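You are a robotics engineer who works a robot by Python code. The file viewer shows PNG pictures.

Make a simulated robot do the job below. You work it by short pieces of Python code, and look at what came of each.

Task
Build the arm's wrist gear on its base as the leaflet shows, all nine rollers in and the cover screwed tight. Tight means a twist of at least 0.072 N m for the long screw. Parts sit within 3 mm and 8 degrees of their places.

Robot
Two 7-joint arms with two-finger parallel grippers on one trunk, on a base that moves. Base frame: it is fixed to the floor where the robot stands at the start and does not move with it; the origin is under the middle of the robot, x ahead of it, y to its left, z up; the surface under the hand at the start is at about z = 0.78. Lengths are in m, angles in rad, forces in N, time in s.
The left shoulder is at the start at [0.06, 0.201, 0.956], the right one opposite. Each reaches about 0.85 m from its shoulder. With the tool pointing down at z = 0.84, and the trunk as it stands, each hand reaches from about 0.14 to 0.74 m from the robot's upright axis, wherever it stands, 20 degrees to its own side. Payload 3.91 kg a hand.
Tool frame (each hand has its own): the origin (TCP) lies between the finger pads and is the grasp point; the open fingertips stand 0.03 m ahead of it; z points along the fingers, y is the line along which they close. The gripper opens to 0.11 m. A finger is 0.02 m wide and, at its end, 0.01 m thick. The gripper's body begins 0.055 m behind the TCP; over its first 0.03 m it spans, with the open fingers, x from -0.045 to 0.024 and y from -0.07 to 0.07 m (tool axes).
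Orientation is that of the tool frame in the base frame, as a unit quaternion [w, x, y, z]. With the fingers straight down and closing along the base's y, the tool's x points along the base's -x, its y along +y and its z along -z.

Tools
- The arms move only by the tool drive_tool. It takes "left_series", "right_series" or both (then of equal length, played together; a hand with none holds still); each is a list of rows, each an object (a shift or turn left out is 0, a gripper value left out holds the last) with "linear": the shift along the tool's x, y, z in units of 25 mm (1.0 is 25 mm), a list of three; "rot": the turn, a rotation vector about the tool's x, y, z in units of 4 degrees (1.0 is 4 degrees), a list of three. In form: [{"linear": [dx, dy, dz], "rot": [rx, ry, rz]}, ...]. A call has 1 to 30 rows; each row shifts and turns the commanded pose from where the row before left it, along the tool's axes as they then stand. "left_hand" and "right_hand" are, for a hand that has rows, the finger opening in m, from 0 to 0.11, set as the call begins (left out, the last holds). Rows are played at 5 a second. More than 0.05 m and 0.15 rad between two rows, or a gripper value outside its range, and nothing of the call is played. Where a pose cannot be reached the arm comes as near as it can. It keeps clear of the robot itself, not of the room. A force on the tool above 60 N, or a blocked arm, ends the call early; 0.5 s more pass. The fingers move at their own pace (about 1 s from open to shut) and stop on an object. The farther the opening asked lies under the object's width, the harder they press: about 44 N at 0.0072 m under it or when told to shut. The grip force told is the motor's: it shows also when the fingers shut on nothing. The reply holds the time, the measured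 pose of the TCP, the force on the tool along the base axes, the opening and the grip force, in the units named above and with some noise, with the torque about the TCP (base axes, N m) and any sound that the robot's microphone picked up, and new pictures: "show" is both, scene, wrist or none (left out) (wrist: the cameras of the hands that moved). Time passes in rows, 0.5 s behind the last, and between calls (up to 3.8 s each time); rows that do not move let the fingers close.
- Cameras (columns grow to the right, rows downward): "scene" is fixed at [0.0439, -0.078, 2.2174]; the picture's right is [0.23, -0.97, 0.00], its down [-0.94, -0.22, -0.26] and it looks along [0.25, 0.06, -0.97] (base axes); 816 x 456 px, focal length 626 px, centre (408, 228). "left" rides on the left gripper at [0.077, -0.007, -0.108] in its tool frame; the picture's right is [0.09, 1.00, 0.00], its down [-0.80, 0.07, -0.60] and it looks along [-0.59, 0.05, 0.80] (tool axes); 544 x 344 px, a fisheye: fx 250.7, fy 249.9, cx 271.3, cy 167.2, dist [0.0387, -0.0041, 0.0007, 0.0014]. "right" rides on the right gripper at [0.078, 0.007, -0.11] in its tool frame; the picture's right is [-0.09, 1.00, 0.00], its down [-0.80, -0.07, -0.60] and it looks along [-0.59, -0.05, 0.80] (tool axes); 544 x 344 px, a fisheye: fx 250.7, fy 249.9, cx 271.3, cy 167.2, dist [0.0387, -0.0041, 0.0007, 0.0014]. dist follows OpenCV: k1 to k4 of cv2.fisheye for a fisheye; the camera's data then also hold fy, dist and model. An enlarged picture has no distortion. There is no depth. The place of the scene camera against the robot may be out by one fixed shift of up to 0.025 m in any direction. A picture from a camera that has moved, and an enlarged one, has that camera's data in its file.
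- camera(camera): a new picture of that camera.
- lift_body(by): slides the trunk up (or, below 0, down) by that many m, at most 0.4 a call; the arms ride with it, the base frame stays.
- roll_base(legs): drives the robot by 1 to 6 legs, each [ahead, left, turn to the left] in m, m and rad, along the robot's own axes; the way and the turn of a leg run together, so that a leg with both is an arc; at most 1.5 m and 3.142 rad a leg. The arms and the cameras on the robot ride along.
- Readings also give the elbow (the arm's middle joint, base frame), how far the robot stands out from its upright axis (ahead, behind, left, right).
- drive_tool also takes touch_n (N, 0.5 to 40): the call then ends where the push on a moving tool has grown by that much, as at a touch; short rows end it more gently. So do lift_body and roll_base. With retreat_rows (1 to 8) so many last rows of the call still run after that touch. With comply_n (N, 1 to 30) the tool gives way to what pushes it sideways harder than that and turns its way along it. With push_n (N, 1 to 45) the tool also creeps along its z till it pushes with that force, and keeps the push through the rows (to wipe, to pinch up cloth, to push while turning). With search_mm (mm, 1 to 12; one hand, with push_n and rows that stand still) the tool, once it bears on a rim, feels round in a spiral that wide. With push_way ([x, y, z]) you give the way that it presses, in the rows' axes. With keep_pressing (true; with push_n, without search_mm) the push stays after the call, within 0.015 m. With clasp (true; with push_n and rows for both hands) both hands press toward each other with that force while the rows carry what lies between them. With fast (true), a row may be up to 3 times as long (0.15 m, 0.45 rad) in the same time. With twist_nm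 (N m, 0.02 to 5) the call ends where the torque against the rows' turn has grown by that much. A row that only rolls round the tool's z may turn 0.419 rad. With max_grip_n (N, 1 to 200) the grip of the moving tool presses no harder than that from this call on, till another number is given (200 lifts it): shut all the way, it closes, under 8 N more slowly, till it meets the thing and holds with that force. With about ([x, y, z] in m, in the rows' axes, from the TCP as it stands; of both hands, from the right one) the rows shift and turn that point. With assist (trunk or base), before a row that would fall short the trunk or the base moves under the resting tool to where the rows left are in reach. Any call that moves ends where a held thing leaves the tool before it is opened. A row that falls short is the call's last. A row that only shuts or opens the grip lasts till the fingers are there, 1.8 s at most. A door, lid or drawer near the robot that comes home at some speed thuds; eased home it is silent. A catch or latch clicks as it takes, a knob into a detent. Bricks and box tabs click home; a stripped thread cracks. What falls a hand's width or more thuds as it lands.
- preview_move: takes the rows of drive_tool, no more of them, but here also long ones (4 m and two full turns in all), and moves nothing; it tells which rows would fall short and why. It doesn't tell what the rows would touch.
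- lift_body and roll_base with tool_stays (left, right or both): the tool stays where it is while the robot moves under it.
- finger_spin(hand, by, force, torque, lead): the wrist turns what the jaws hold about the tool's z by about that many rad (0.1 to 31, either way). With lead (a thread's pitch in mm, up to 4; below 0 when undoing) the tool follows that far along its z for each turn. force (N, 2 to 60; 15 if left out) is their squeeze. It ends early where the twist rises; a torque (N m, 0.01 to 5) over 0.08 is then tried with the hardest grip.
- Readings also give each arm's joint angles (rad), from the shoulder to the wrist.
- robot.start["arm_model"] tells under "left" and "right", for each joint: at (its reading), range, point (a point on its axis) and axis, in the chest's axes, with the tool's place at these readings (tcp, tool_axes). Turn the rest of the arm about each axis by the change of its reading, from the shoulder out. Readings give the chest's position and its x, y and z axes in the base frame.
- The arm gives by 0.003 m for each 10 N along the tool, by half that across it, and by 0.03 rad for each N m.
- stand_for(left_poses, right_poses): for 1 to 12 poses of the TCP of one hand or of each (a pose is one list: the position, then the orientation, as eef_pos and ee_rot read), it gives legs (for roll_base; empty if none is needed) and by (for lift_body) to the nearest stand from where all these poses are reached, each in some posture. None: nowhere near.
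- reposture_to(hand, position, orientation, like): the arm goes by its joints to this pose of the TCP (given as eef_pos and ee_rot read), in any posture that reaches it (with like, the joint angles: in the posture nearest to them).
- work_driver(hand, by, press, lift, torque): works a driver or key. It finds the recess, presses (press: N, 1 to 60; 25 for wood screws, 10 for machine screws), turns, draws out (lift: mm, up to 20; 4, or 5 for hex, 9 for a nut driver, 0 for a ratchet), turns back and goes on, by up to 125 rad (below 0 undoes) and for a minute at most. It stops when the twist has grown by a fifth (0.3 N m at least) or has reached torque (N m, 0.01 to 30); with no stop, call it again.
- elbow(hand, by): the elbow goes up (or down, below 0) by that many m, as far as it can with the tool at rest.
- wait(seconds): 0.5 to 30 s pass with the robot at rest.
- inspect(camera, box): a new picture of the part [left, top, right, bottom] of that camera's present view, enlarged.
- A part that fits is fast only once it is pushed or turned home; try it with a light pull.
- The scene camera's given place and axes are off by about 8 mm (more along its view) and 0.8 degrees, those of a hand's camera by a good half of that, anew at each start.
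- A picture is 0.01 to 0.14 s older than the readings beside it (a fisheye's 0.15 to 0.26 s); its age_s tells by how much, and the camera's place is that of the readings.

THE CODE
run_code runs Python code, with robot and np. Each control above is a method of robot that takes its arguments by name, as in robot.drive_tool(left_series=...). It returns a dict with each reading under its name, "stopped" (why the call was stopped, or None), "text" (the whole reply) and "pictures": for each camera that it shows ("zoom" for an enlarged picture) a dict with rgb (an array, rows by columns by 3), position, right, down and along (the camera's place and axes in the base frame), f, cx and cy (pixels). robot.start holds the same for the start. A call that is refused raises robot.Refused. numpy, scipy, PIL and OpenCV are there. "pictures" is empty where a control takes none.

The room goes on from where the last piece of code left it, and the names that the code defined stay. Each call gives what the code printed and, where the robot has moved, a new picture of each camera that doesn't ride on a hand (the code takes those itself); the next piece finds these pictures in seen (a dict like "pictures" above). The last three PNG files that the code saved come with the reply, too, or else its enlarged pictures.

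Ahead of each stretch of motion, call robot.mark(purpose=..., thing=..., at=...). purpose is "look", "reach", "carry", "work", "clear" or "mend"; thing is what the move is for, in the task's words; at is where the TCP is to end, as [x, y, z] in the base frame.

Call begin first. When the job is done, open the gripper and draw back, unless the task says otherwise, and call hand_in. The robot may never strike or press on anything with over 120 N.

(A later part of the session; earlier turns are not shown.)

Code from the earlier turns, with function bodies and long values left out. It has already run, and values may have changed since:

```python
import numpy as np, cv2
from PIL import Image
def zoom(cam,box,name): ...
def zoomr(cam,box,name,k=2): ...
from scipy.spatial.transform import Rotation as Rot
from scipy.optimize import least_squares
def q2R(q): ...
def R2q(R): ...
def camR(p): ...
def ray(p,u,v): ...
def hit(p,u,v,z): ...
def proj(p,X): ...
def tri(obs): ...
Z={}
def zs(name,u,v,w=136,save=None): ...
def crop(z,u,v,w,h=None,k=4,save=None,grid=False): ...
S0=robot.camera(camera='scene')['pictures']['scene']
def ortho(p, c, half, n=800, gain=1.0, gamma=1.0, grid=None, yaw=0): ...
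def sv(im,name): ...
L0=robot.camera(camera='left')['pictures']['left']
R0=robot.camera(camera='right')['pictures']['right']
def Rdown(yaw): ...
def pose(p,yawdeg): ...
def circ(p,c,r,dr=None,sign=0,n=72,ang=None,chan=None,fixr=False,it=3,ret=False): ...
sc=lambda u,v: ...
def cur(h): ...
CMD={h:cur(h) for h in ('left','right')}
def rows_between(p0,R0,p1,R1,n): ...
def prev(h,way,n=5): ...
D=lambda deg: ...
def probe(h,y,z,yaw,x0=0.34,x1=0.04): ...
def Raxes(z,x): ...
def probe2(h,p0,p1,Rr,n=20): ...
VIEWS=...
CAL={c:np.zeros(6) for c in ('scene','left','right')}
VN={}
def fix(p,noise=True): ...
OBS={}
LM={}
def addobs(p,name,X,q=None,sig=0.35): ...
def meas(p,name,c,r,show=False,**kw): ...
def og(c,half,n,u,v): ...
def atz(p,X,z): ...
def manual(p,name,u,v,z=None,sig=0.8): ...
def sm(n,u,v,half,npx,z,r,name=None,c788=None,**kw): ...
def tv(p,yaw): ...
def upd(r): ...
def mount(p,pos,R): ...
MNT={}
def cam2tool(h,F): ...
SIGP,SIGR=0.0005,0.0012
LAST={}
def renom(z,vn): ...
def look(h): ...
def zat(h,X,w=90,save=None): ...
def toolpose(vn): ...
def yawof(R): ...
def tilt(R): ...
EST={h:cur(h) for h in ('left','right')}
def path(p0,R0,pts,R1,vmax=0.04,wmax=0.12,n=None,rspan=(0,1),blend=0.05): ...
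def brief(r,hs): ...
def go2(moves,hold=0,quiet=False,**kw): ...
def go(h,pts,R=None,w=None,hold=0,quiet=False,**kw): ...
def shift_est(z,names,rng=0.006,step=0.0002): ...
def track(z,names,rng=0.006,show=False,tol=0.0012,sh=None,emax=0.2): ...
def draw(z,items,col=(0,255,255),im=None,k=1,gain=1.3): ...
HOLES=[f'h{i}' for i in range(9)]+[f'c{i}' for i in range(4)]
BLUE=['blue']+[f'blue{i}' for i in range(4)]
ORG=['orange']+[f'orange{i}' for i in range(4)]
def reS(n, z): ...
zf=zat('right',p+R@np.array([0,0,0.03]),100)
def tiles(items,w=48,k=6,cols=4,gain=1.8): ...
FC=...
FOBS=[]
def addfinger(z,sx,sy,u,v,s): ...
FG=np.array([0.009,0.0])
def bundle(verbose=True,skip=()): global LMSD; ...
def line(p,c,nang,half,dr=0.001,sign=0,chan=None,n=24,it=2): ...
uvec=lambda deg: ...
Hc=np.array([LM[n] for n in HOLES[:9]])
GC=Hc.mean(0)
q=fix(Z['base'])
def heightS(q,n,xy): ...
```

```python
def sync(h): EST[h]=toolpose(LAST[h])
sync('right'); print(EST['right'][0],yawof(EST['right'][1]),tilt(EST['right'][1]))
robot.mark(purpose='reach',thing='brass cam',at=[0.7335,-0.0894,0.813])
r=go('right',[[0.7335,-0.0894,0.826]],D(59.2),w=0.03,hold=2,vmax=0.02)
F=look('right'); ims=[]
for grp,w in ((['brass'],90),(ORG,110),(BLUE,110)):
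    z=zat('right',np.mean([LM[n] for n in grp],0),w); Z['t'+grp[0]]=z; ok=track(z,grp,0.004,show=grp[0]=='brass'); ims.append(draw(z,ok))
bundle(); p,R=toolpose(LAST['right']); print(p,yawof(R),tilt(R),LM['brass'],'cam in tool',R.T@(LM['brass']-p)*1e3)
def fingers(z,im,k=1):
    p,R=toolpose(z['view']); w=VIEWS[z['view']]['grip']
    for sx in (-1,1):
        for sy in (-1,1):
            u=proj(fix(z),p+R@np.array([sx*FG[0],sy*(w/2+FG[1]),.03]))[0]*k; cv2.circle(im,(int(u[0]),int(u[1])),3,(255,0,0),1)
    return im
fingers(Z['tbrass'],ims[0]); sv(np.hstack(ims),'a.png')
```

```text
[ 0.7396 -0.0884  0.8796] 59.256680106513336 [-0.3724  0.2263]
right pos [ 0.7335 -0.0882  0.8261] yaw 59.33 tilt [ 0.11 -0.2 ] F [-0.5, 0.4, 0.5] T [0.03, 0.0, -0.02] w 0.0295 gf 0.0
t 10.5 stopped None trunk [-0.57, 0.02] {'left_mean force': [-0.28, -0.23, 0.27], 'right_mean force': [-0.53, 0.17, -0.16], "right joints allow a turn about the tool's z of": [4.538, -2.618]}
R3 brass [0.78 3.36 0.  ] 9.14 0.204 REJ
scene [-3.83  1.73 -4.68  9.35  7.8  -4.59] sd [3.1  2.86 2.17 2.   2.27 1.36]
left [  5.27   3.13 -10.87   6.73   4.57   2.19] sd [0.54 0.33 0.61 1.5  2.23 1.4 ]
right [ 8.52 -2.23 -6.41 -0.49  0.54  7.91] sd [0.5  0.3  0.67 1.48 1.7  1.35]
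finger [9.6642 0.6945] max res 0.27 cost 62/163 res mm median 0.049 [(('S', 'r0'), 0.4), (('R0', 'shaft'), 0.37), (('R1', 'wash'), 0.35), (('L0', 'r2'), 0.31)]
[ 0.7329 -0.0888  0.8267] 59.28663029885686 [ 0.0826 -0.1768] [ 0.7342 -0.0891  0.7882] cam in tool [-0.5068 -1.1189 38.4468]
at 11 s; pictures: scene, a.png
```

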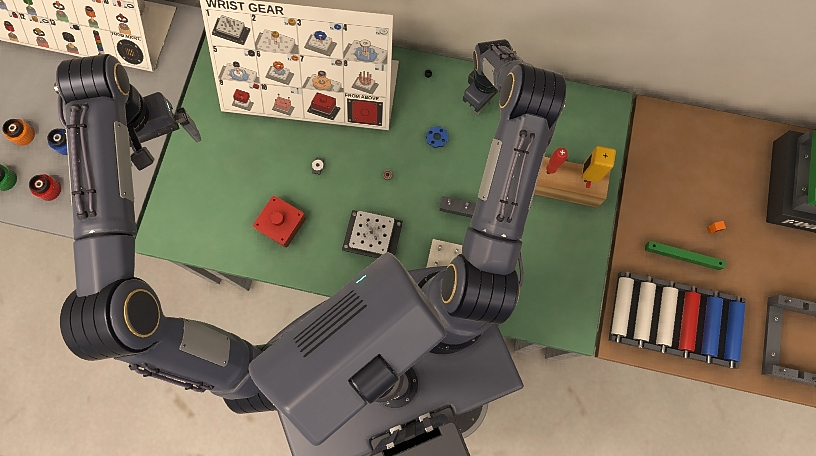

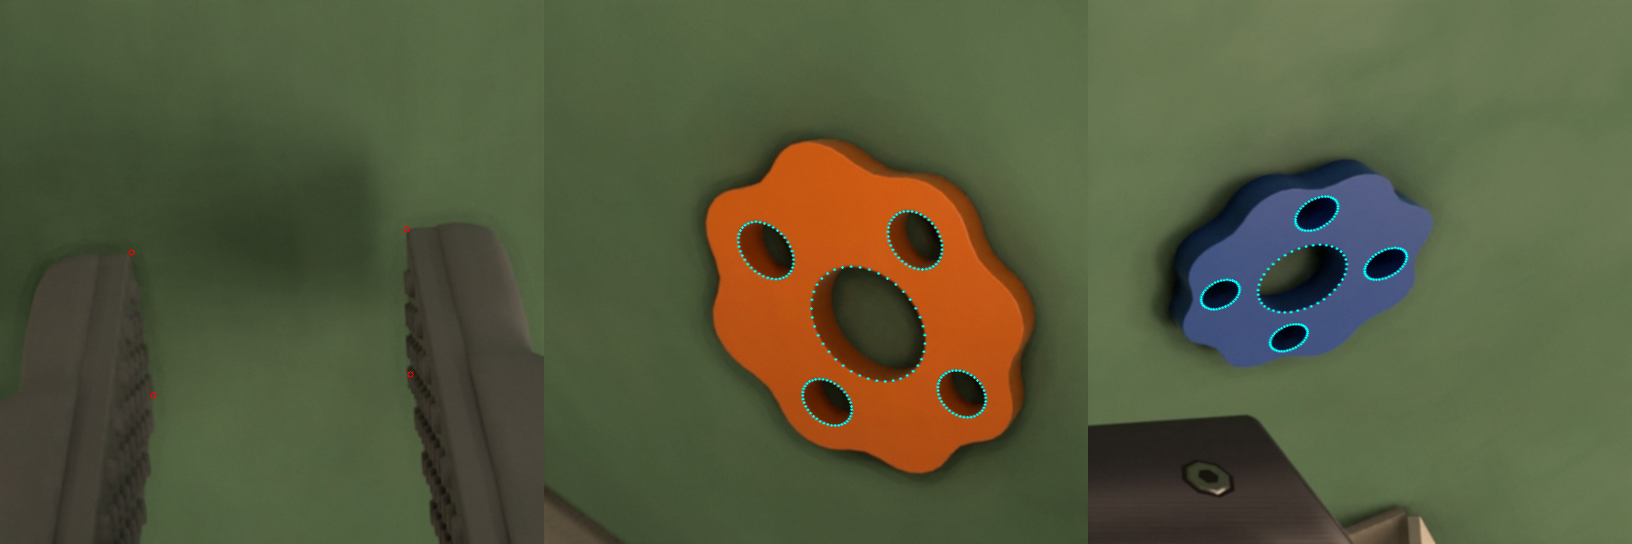

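```python
F2=robot.camera(camera='right')['pictures']['right']
sv(cv2.resize(np.hstack([F['rgb'],F2['rgb']]),None,fx=1.5,fy=1.5,interpolation=cv2.INTER_CUBIC),'a.png')
zs('tmp',482,108,100,'b.png')
z=zat('right',LM['brass'],90,'c.png')
```

```text
at 11 s; pictures: a.png, b.png, c.png
```

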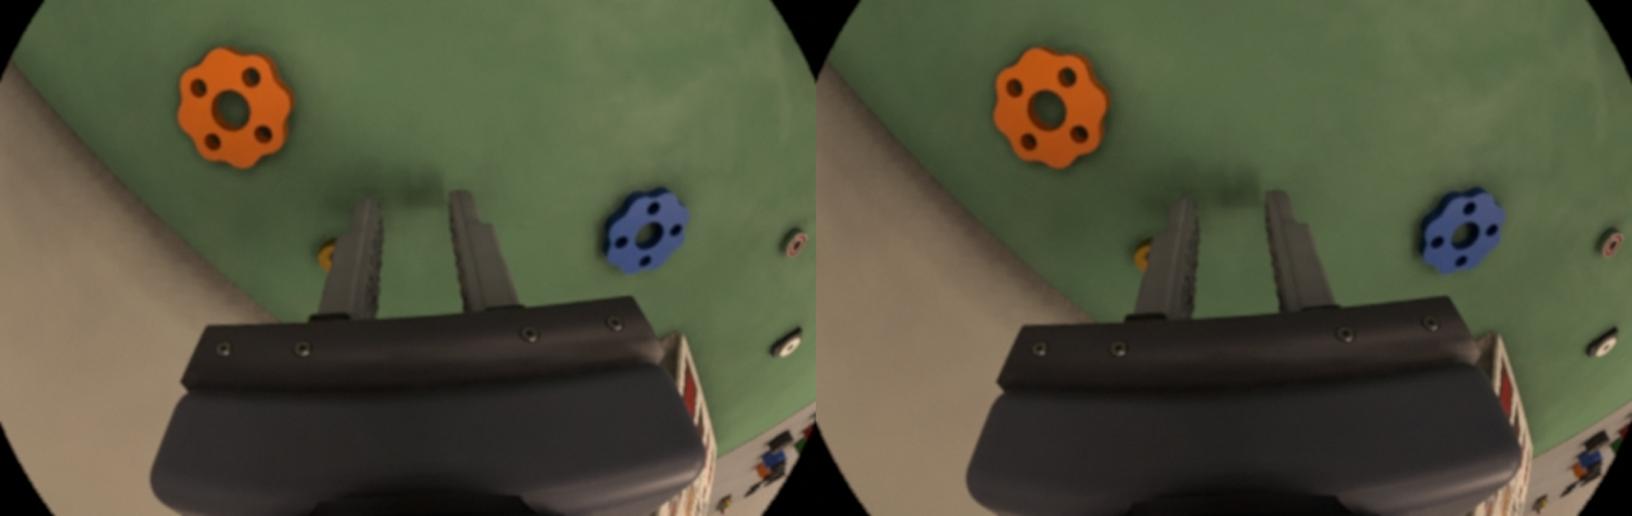

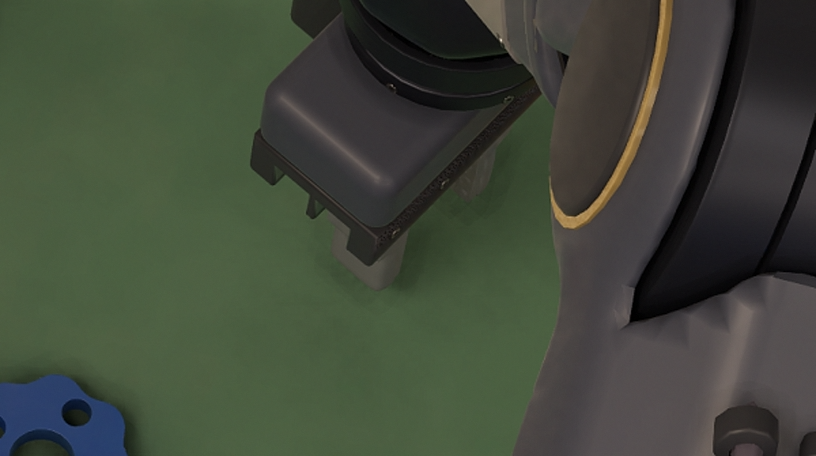

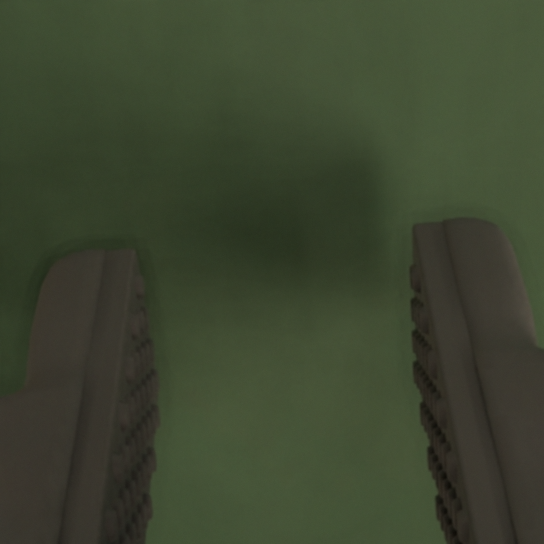

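```python
X=hit(fix(F),222,170,0.788); print(X, X-LM['brass'])
z=zat('right',X,70,'a.png')
print(r['text'])
```

```text
[ 0.7852 -0.0895  0.788 ] [ 0.051  -0.0004 -0.0002]
t: 10.5
left_eef_pos: [0.3279, 0.4242, 1.2592]
left_ee_rot: [-0.001, -0.3, 0.954, 0.0]
left_ft_force: [-0.3, -0.5, -0.5]
left_mean force: [-0.28, -0.23, 0.27]
left_torque: [0.01, -0.01, 0.01]
left_grip_width: 0.1098
left_gripper_force: 0.0
left_joint angles: [-0.269, 0.325, -0.023, 1.234, -0.333, 1.667, 0.229]
left_elbow: [0.0385, 0.3079, 1.438]
right_eef_pos: [0.7335, -0.0882, 0.8261]
right_ee_rot: [0.0, -0.495, 0.869, -0.002]
right_ft_force: [-0.5, 0.4, 0.5]
right_mean force: [-0.53, 0.17, -0.16]
right_torque: [0.03, 0.0, -0.02]
right_grip_width: 0.0295
right_gripper_force: 0.0
right_joint angles: [0.482, 0.956, -0.063, 1.318, -0.389, 0.728, -0.663]
right_elbow: [0.5371, -0.1638, 1.2641]
right joints allow a turn about the tool's z of: [4.538, -2.618]
trunk travel left (down, up): [-0.57, 0.02]
robot x, y, heading: [0.0661, -0.0185, 0.611]
stands out: [0.561, 0.287, 0.352, 0.5]
chest position: [0.0673, -0.0182, 1.1251]
chest axes: [[0.8201, 0.5722, -0.0022], [-0.5722, 0.8201, 0.0006], [0.0021, 0.0008, 1.0]]
at 11 s; pictures: a.png
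```

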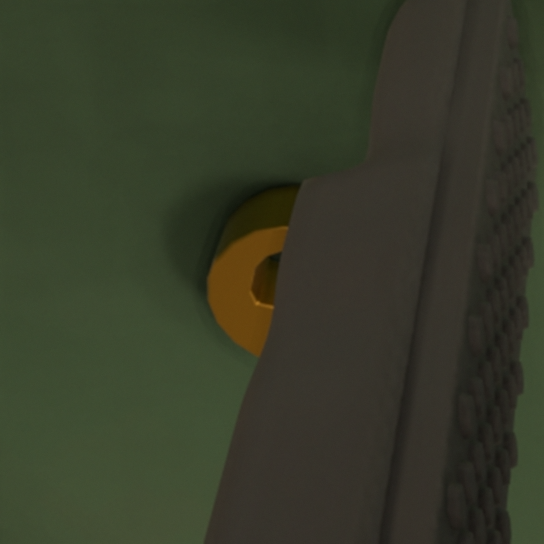

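```python
for v in list(VIEWS):
    if (v,'brass') in OBS: OBS[(v,'brass_old')]=OBS.pop((v,'brass'))
LM['brass_old']=LM['brass'].copy(); LM['brass']=X.copy()
sync('right')
robot.mark(purpose='mend',thing='brass cam',at=[0.7852,-0.0895,0.835])
r=go('right',[[0.76,-0.089,0.842],[0.7852,-0.0895,0.835]],D(59.2),hold=2,vmax=0.02)
F=look('right'); ims=[]
for grp,w in ((['brass'],90),(ORG,110),(BLUE,110)):
    z=zat('right',np.mean([LM[n] for n in grp],0),w); Z['t'+grp[0]]=z; ok=track(z,grp,0.005,show=grp[0]=='brass'); ims.append(draw(z,ok))
    if grp[0]=='brass': okb=ok
bundle(); p,R=toolpose(LAST['right']); print(p,yawof(R),tilt(R))
fingers(Z['tbrass'],ims[0]); sv(np.hstack(ims),'a.png')
sv(ortho(fix(Z['tbrass']),okb[0][1] if okb else LM['brass'],0.012,600,1.7,1,0.002),'b.png')
```

```text
right pos [ 0.7867 -0.0889  0.8327] yaw 59.33 tilt [ 0.01 -0.26] F [1.0, 0.2, -0.4] T [-0.01, -0.02, -0.01] w 0.0295 gf 0.0
t 12.2 stopped None trunk [-0.57, 0.02] {'left_mean force': [0.28, -0.36, 0.24], 'right_mean force': [-0.05, -0.25, 0.12], "right joints allow a turn about the tool's z of": [4.363, -2.443]}
R4 brass [-5.11  5.17  0.  ] 9.32 0.31 REJ
scene [-4.26  1.26 -3.65  9.66  7.77 -4.36] sd [3.06 2.82 2.15 1.97 2.23 1.32]
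left [  5.31   2.96 -10.84   5.87   4.34   1.8 ] sd [0.53 0.32 0.6  1.48 2.19 1.38]
right [ 8.54 -2.39 -6.39 -1.27  0.4   7.58] sd [0.5  0.28 0.67 1.42 1.65 1.3 ]
finger [9.6648 0.6919] max res 0.27 cost 80/179 res mm median 0.049 [(('S', 'r0'), 0.41), (('R0', 'shaft'), 0.37), (('R1', 'wash'), 0.37), (('L0', 'r2'), 0.32)]
[ 0.7856 -0.0896  0.8345] 59.30265917199908 [-0.0043 -0.1991]
at 12 s; pictures: scene, a.png, b.png
```

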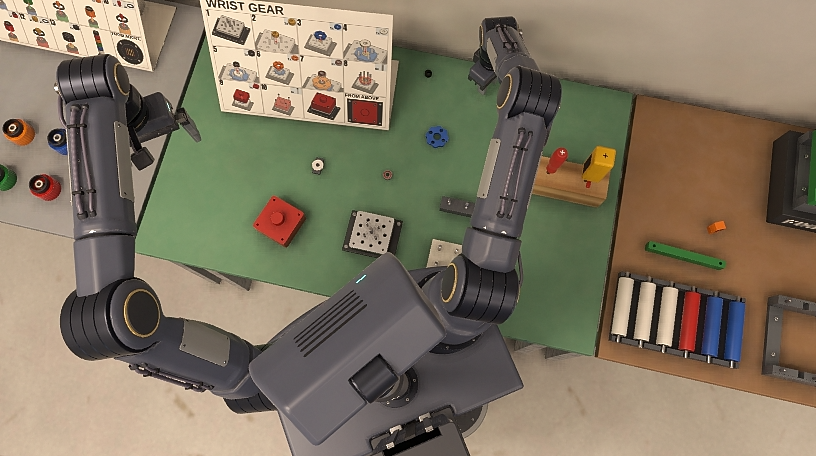

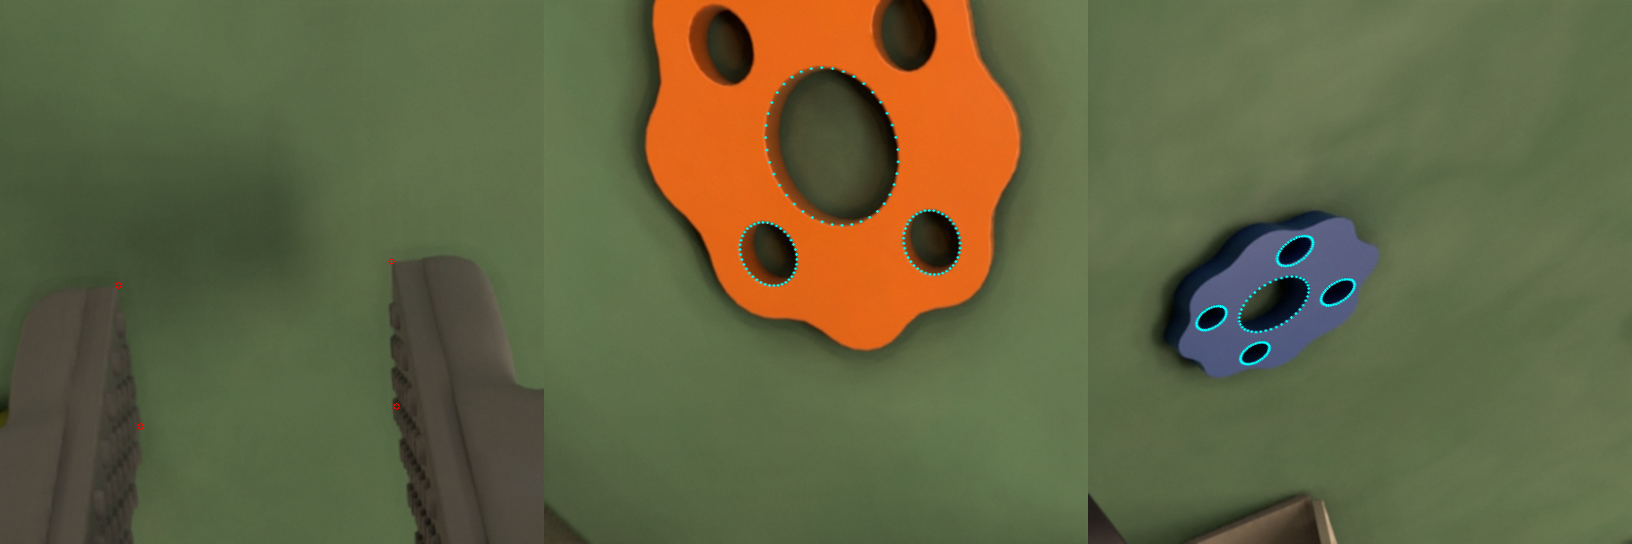

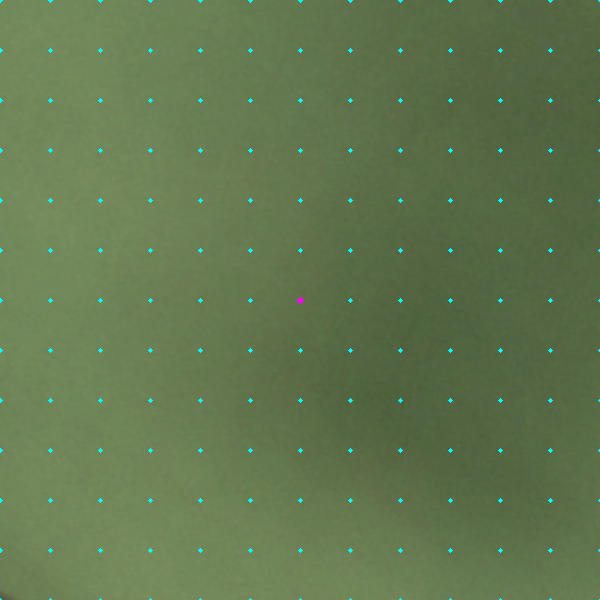

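```python
sv(cv2.resize(F['rgb'],None,fx=2,fy=2,interpolation=cv2.INTER_CUBIC),'a.png')
zs('tmp',490,70,130,'b.png')
FL=look('left'); z=zat('left',[0.80,-0.09,0.788],40,'c.png')
```

```text
at 12 s; pictures: a.png, b.png, c.png
```

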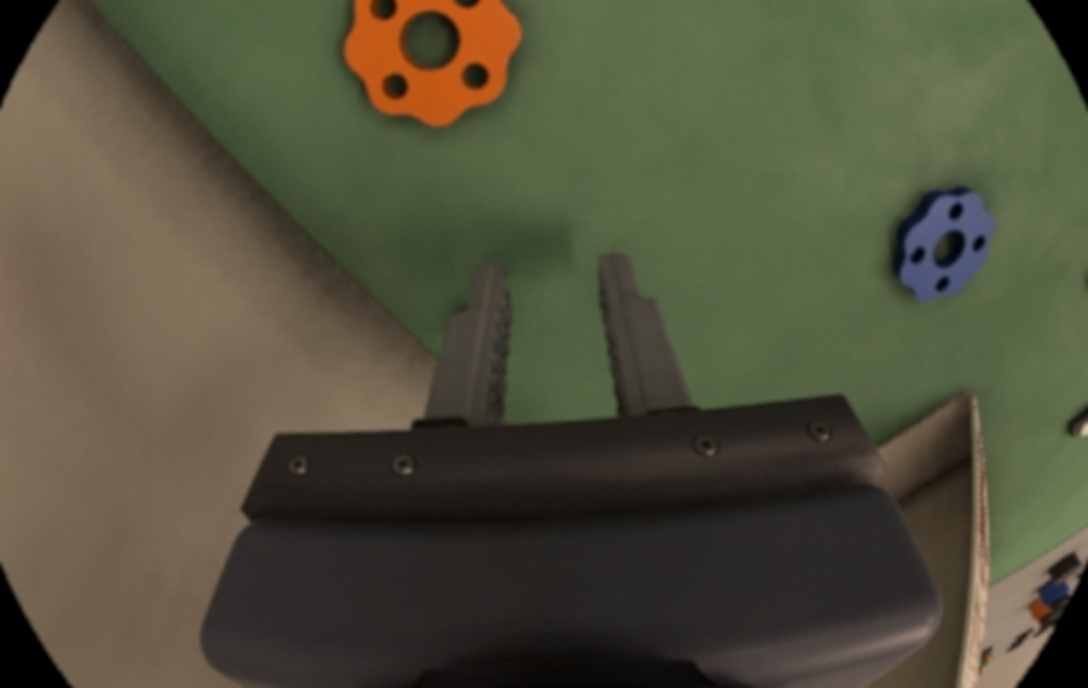

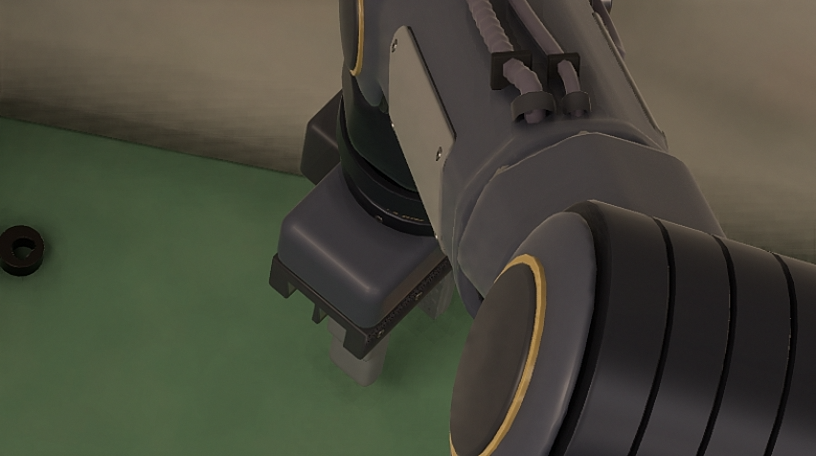

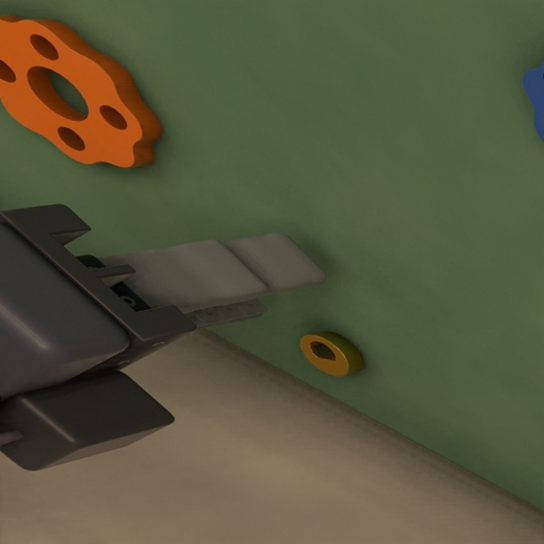

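```python
track(z,['orange']+ORG[1:],0.006)
X1=hit(fix(z),326,355,0.789); print(X1,'bench back edge',hit(fix(z),380,430,0.782))
r=upd(robot.wait(seconds=1.0)); FL=look('left'); z2=zat('left',X1,30,'a.png')
print(proj(fix(z2),X1))
F=look('right'); z3=zat('right',X1,70,'b.png')
```

```text
[ 0.827  -0.0797  0.789 ] bench back edge [ 0.8604 -0.0617  0.782 ]
[[296.9145 285.8539]]
at 13 s; pictures: scene, a.png, b.png
```

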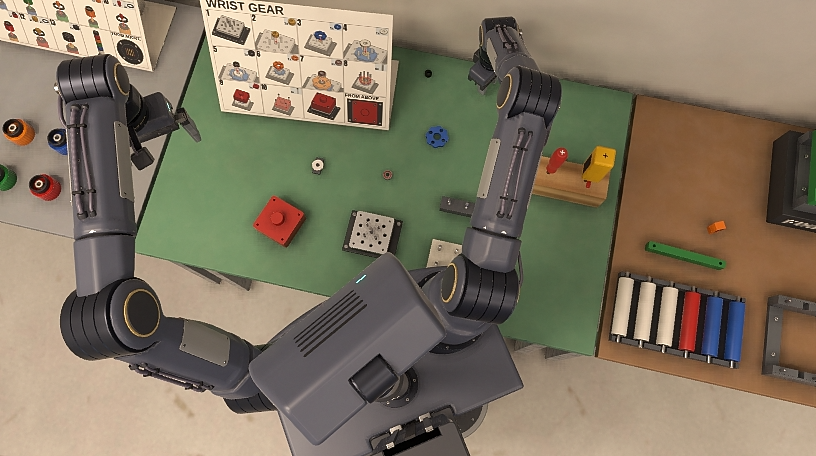

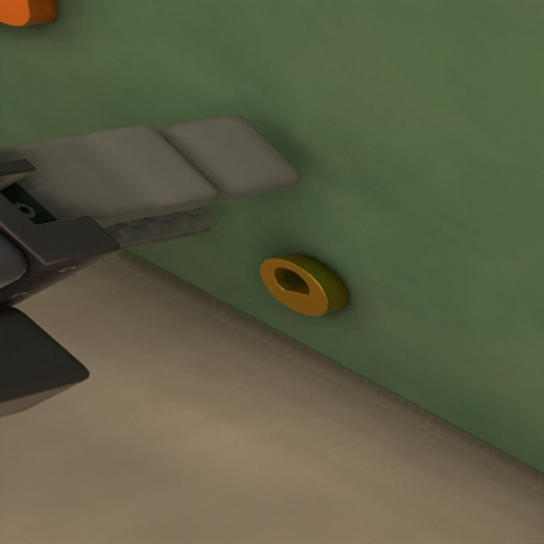

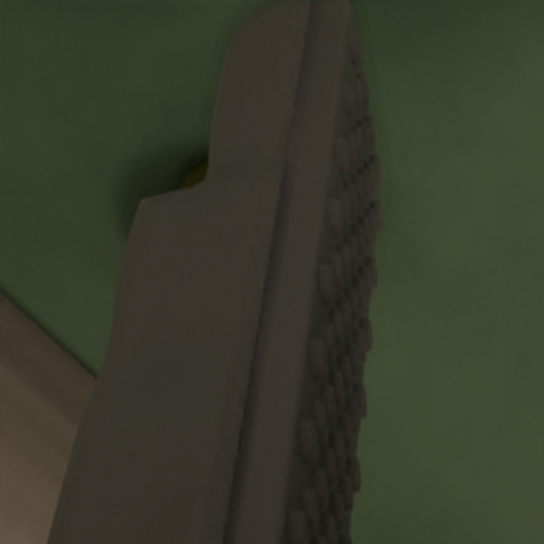

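```python
za=VIEWS['R3']['zs'][-1]
zl_=zat('left',LM['orange']*0.5+LM['blue']*0.5,50); track(zl_,ORG,0.006,emax=0.3); track(zl_,BLUE,0.006,emax=0.3); bundle()
X1=hit(fix(z2),294,287,0.788); c,rr,e=circ(fix(z2),X1,0.0093,dr=0.0015,sign=-1,chan=[1,0,-.5]); print(c,rr,e)
sv(np.hstack([ortho(fix(za),np.array([0.7852,-0.0895,0.788]),0.015,600,2.5,1,0.005),ortho(fix(z2),c,0.015,600,2.2,1,0.005)]),'a.png')
sv(cv2.resize(np.hstack([VIEWS['L1']['F']['rgb'],VIEWS['R1']['F']['rgb']]),None,fx=1.7,fy=1.7,interpolation=cv2.INTER_CUBIC),'b.png')
sv(cv2.resize(np.hstack([L0['rgb'],R0['rgb']]),None,fx=1.7,fy=1.7,interpolation=cv2.INTER_CUBIC),'c.png')
```

```text
scene [-4.25  1.38 -3.54  9.57  7.8  -4.35] sd [3.04 2.79 2.14 1.94 2.22 1.3 ]
left [  5.22   2.89 -10.88   5.42   4.94   1.85] sd [0.51 0.25 0.6  1.04 1.99 1.27]
right [ 8.53 -2.35 -6.39 -1.11  0.4   7.66] sd [0.49 0.28 0.66 1.37 1.64 1.27]
finger [9.6631 0.6916] max res 0.27 cost 81/203 res mm median 0.052 [(('S', 'r0'), 0.41), (('R0', 'shaft'), 0.37), (('R1', 'wash'), 0.37), (('L0', 'r2'), 0.32)]
[ 0.8279 -0.0808  0.788 ] 0.00938455498851195 0.09810275681938677
at 13 s; pictures: a.png, b.png, c.png
```

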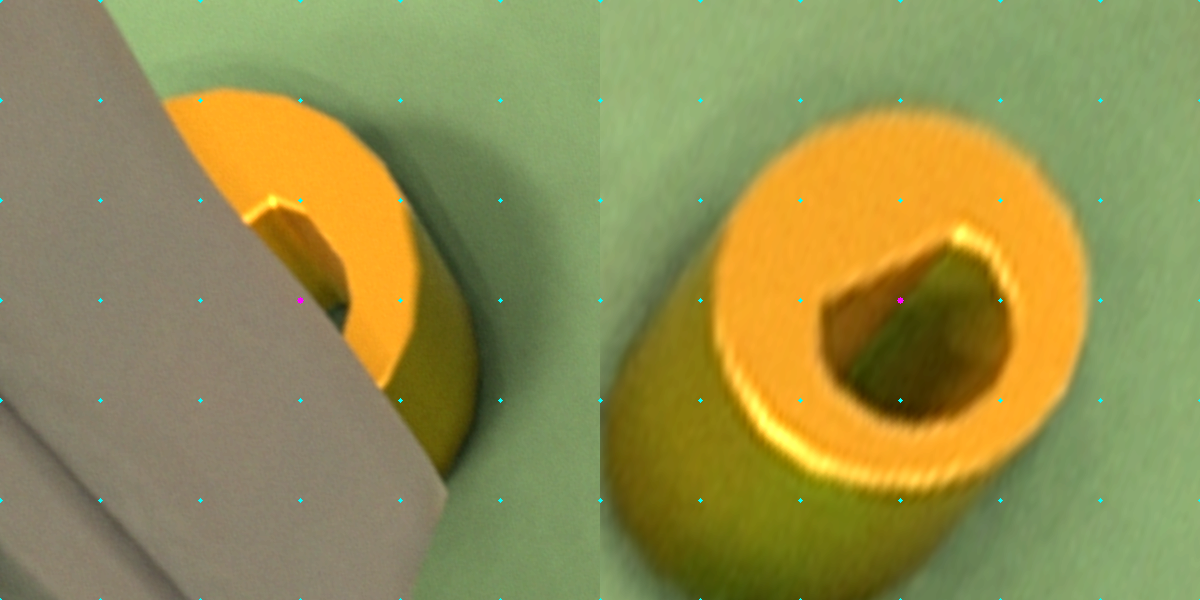

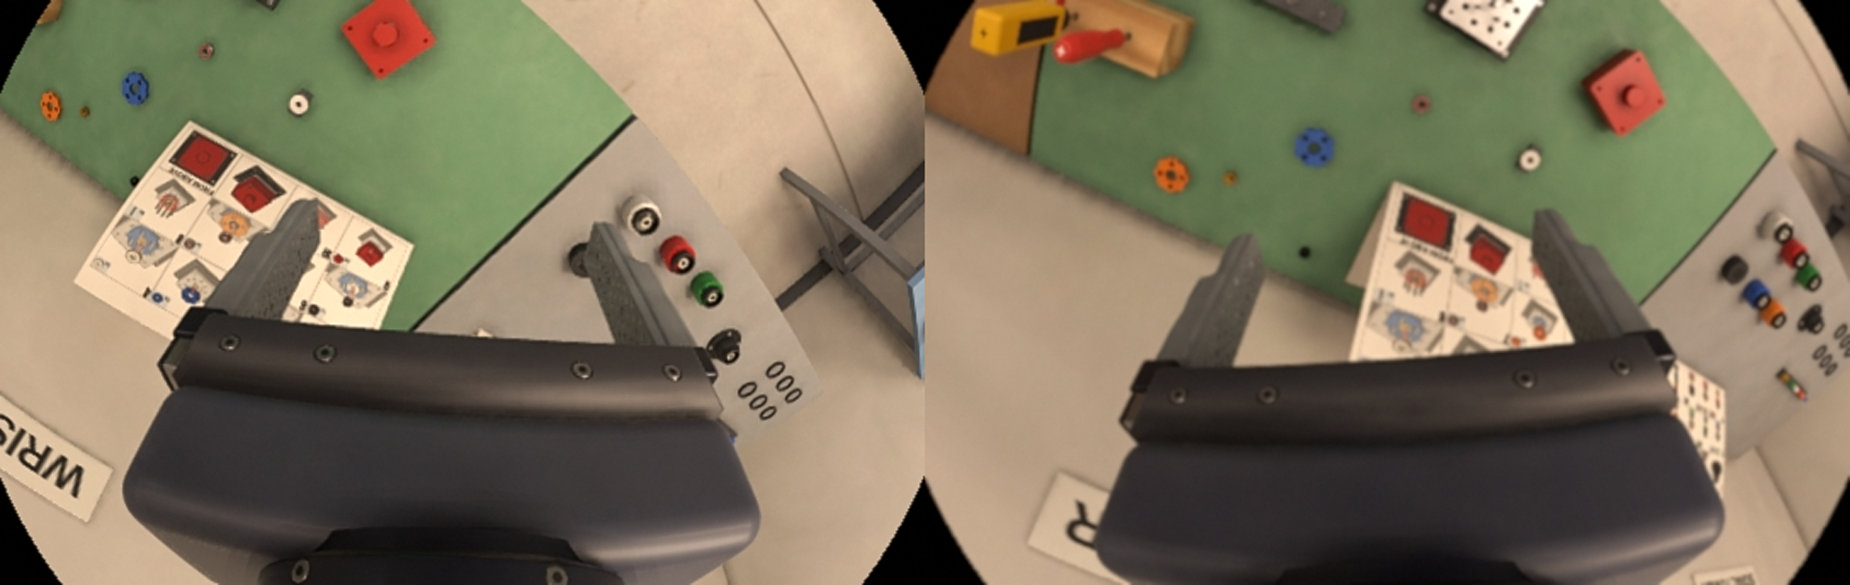

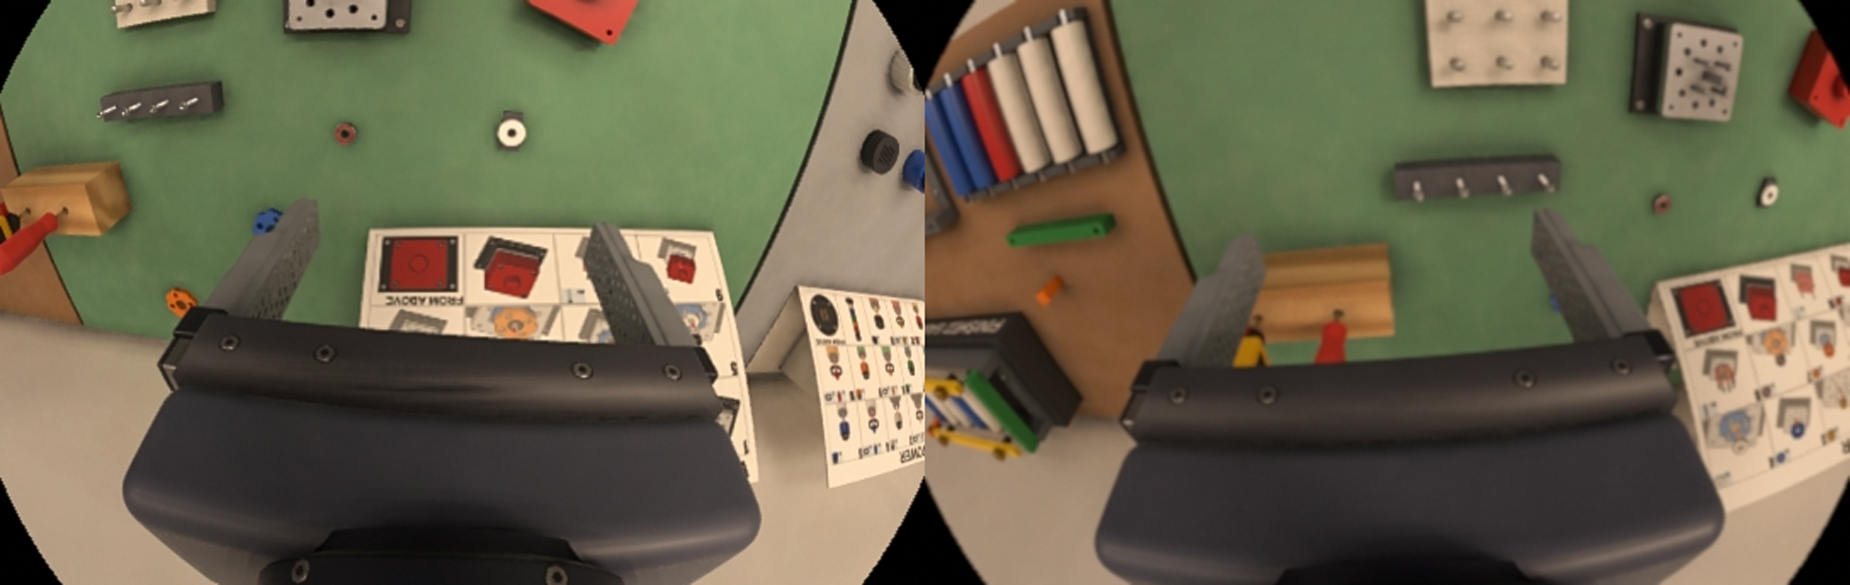

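```python
def xz(p,u,v):
    q=fix(p); d=ray(q,u,v); return q['position'][[0,2]],d[[0,2]]
def isect(a,b):
    t=np.linalg.solve(np.stack([a[1],-b[1]],1),b[0]-a[0]); return a[0]+a[1]*t[0]
FL1=VIEWS['L1']['F']; FR1=VIEWS['R1']['F']
print('bottom',isect(xz(FL1,113/1.7,468/1.7),xz(FR1,135/1.7,472/1.7)),'top',isect(xz(FL1,88/1.7,520/1.7),xz(FR1,105/1.7,553/1.7)))
for n in ('Lf1',): pass
# leaflet corners
L0['view']='L0'; R0['view']='R0'
print('leaflet bottom right',tri([(fix(FL1),191/1.7,122/1.7),(fix(FR1),(1393-925)/1.7,182/1.7)]))
print('leaflet top right',tri([(fix(FL1),75/1.7,283/1.7),(fix(S0),392,15)]))
print('leaflet back right',hit(fix(S0),398,61,0.782))
l,a,e2=line(fix(z2),c+uvec(30)*0.0016,30,0.003,sign=1,chan=[1,0,0]); print(a,e2)
```

```text
bottom [0.9314 1.1809] top [0.6226 1.3187]
leaflet bottom right (array([0.6318, 0.1229, 0.7786]), [np.float64(0.00015676710814958536), np.float64(0.0001567671081494817)])
leaflet top right (array([0.7781, 0.1404, 1.0435]), [np.float64(2.5192039024480786e-05), np.float64(2.519203902459226e-05)])
leaflet back right [0.8177 0.1438 0.782 ]
26.264678341810825 0.09181496145720491
at 13 s; pictures: none, as the robot has not moved
```

```python
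Fr=robot.camera(camera='right')['pictures']['right']; zz=robot.inspect(camera='right',box=[420,140,544,290])['pictures']['zoom']
C=camR(R0)@camR(Fr).T@camR(zz); zz0=dict(zz); zz0['right'],zz0['down'],zz0['along']=C.T; zz0['position']=R0['position']; zz0['view']='R0'
print(tri([(fix(zz0),500,393),(fix(FL1),113/1.7,468/1.7)]))
LM['brass']=c.copy()
CMD['right']=cur('right')
for yw in (118,28):
    print(yw,prev('right',[([0.828,-0.081,0.84],D(yw)),([0.828,-0.081,0.812],D(yw)),([0.6,0,0.92],D(yw-59)),([0.36,0.097,0.90],D(yw-118)),([0.36,0.097,0.845],D(yw-118))],5)['text'])
```

```text
(array([0.8725, 0.307 , 1.1978]), [np.float64(0.00061704642892692), np.float64(0.0006170464289271396)])
118 every row is in reach
28 every row is in reach
at 13 s; pictures: scene, 201_zoom.png
```

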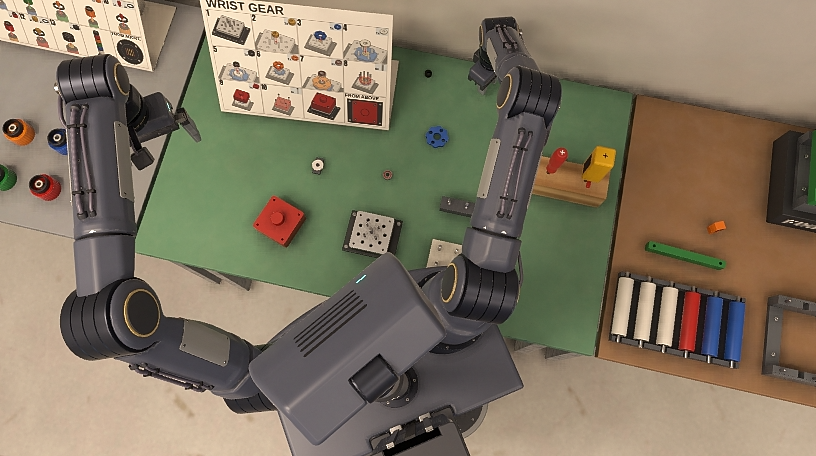

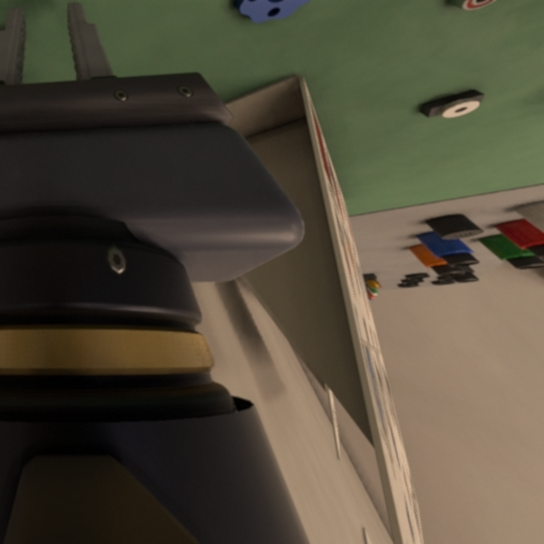

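```python
def box(x0,x1,y0,y1,z0,z1): return np.array([[x,y,z] for x in(x0,x1) for y in(y0,y1) for z in(z0,z1)])
EDG=[(i,j) for i in range(8) for j in range(i) if bin(i^j).count('1')==1]
def drawbox(z,im,B,p,R,col,k=1):
    uv=proj(fix(z),p+B@R.T)*k
    for i,j in EDG: cv2.line(im,tuple(int(t) for t in uv[i]),tuple(int(t) for t in uv[j]),col,1,cv2.LINE_AA)
HB=[box(-.024,.024,-.07,.07,-.11,-.055),box(-.045,-.02,-.02,.02,-.11,-.06),box(-.045,.045,-.045,.045,-.25,-.12),box(.06,.10,-.015,.025,-.135,-.10)]
p,R=toolpose('R4')
za=zat('left',p+[0,0,0.10],60); zb_=zs('tmp',495,60,150)
ims=[]
for z in (za,zb_):
    z['view']=z.get('view','S'); im=cv2.resize(np.clip(z['rgb']*1.7,0,255).astype(np.uint8),None,fx=2,fy=2,interpolation=cv2.INTER_CUBIC)
    for B,col in zip(HB,[(255,255,0),(0,255,255),(255,0,255),(0,255,0)]): drawbox(z,im,B,p,R,col,2)
    ims.append(im)
sv(ims[0],'a.png'); sv(ims[1],'b.png')
```

```text
at 13 s; pictures: a.png, b.png
```

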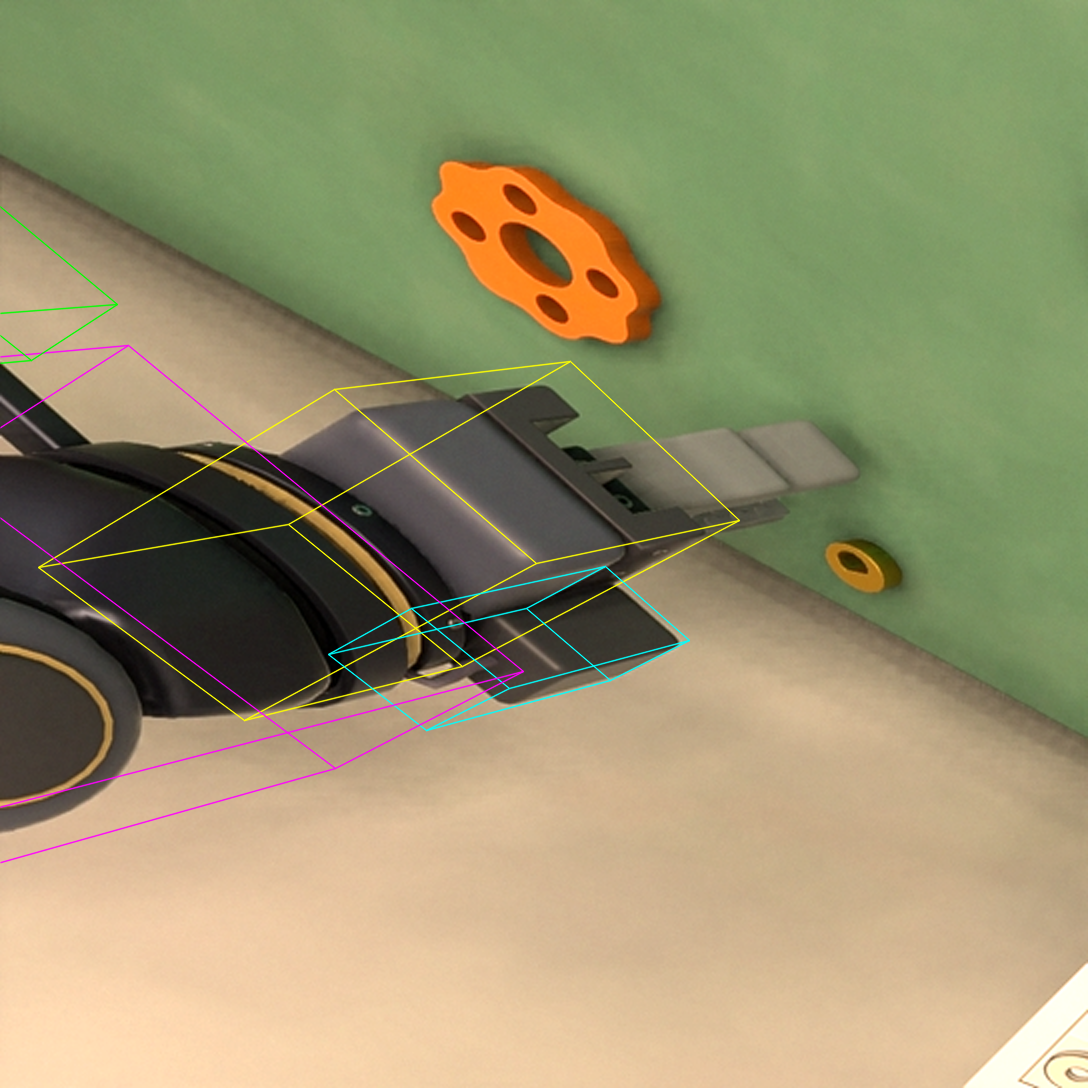

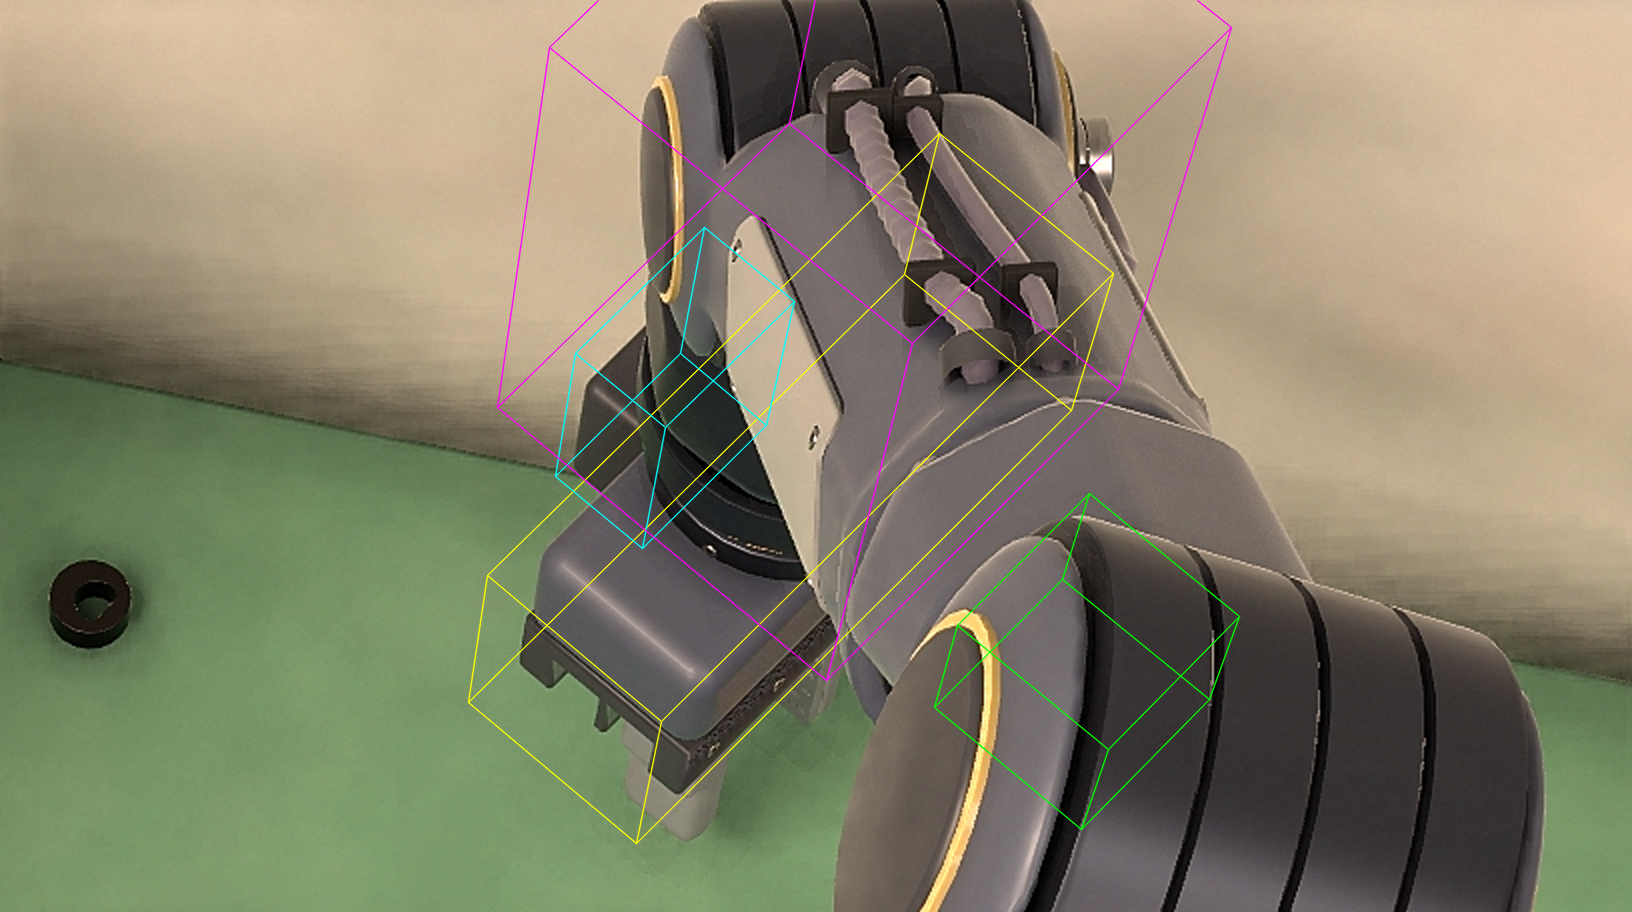

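```python
HB=[box(-.024,.024,-.061,.061,-.095,-.055),box(-.045,-.02,-.02,.02,-.10,-.058),box(.06,.11,-.015,.025,-.135,-.095)]
th_=np.linspace(0,2*np.pi,16,endpoint=False)
HP=np.vstack(HB+[np.stack([rr*np.cos(th_),rr*np.sin(th_),np.full(16,zz_)],1) for rr,zz_ in ((0.042,-0.10),(0.055,-0.17),(0.055,-0.25))])
def DT(yaw,lean): return D(yaw)@Rot.from_euler('y',-np.radians(lean)).as_matrix()
def play(p,R,rows):
    out=[(p,R)]
    for w in rows:
        p=p+R@np.array(w['linear'])*0.025; R=R@Rot.from_rotvec(np.radians(np.array(w['rot'])*4)).as_matrix(); out.append((p,R))
    return out
Rg=DT(27,17); print('tool z',Rg[:,2])
ZT=0.7812
def tiltgrasp(c,yaw,lean,off=0.003,clear=0.0007):
    R=DT(yaw,lean); tip=np.array([c[0],c[1],0])+uvec(yaw)*off; tip[2]=ZT+clear+0.01*np.sin(np.radians(lean)); return tip-R[:,2]*0.03,R
pg,Rg=tiltgrasp(LM['brass'],27,17); pa=pg-Rg[:,2]*0.004+[0,0,0.014]
sync('right')
tr=play(*EST['right'],path(*EST['right'],[pa],Rg,vmax=0.02,rspan=(0,0.75)))+[(pg,Rg)]
print([round((p+HP@R.T)[:,0].max(),3) for p,R in tr],pg,LM['orange'],LM['blue'])
CMD['right']=cur('right')
print(prev('right',[(pa,Rg),(pg,Rg),([0.6,0,0.92],DT(-30,17)),([0.36,0.105,0.90],DT(-90,17)),([0.36,0.105,0.865],DT(-90,17))],5)['text'])
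```

```text
tool z [ 0.2605  0.1327 -0.9563]
[np.float64(0.851), np.float64(0.851), np.float64(0.851), np.float64(0.851), np.float64(0.85), np.float64(0.849), np.float64(0.848), np.float64(0.847), np.float64(0.849), np.float64(0.852), np.float64(0.855), np.float64(0.856), np.float64(0.857)] [ 0.8227 -0.0834  0.8135] [ 0.7706 -0.1762  0.7872] [0.6363 0.0032 0.7878]
every row is in reach
at 13 s; pictures: scene
```

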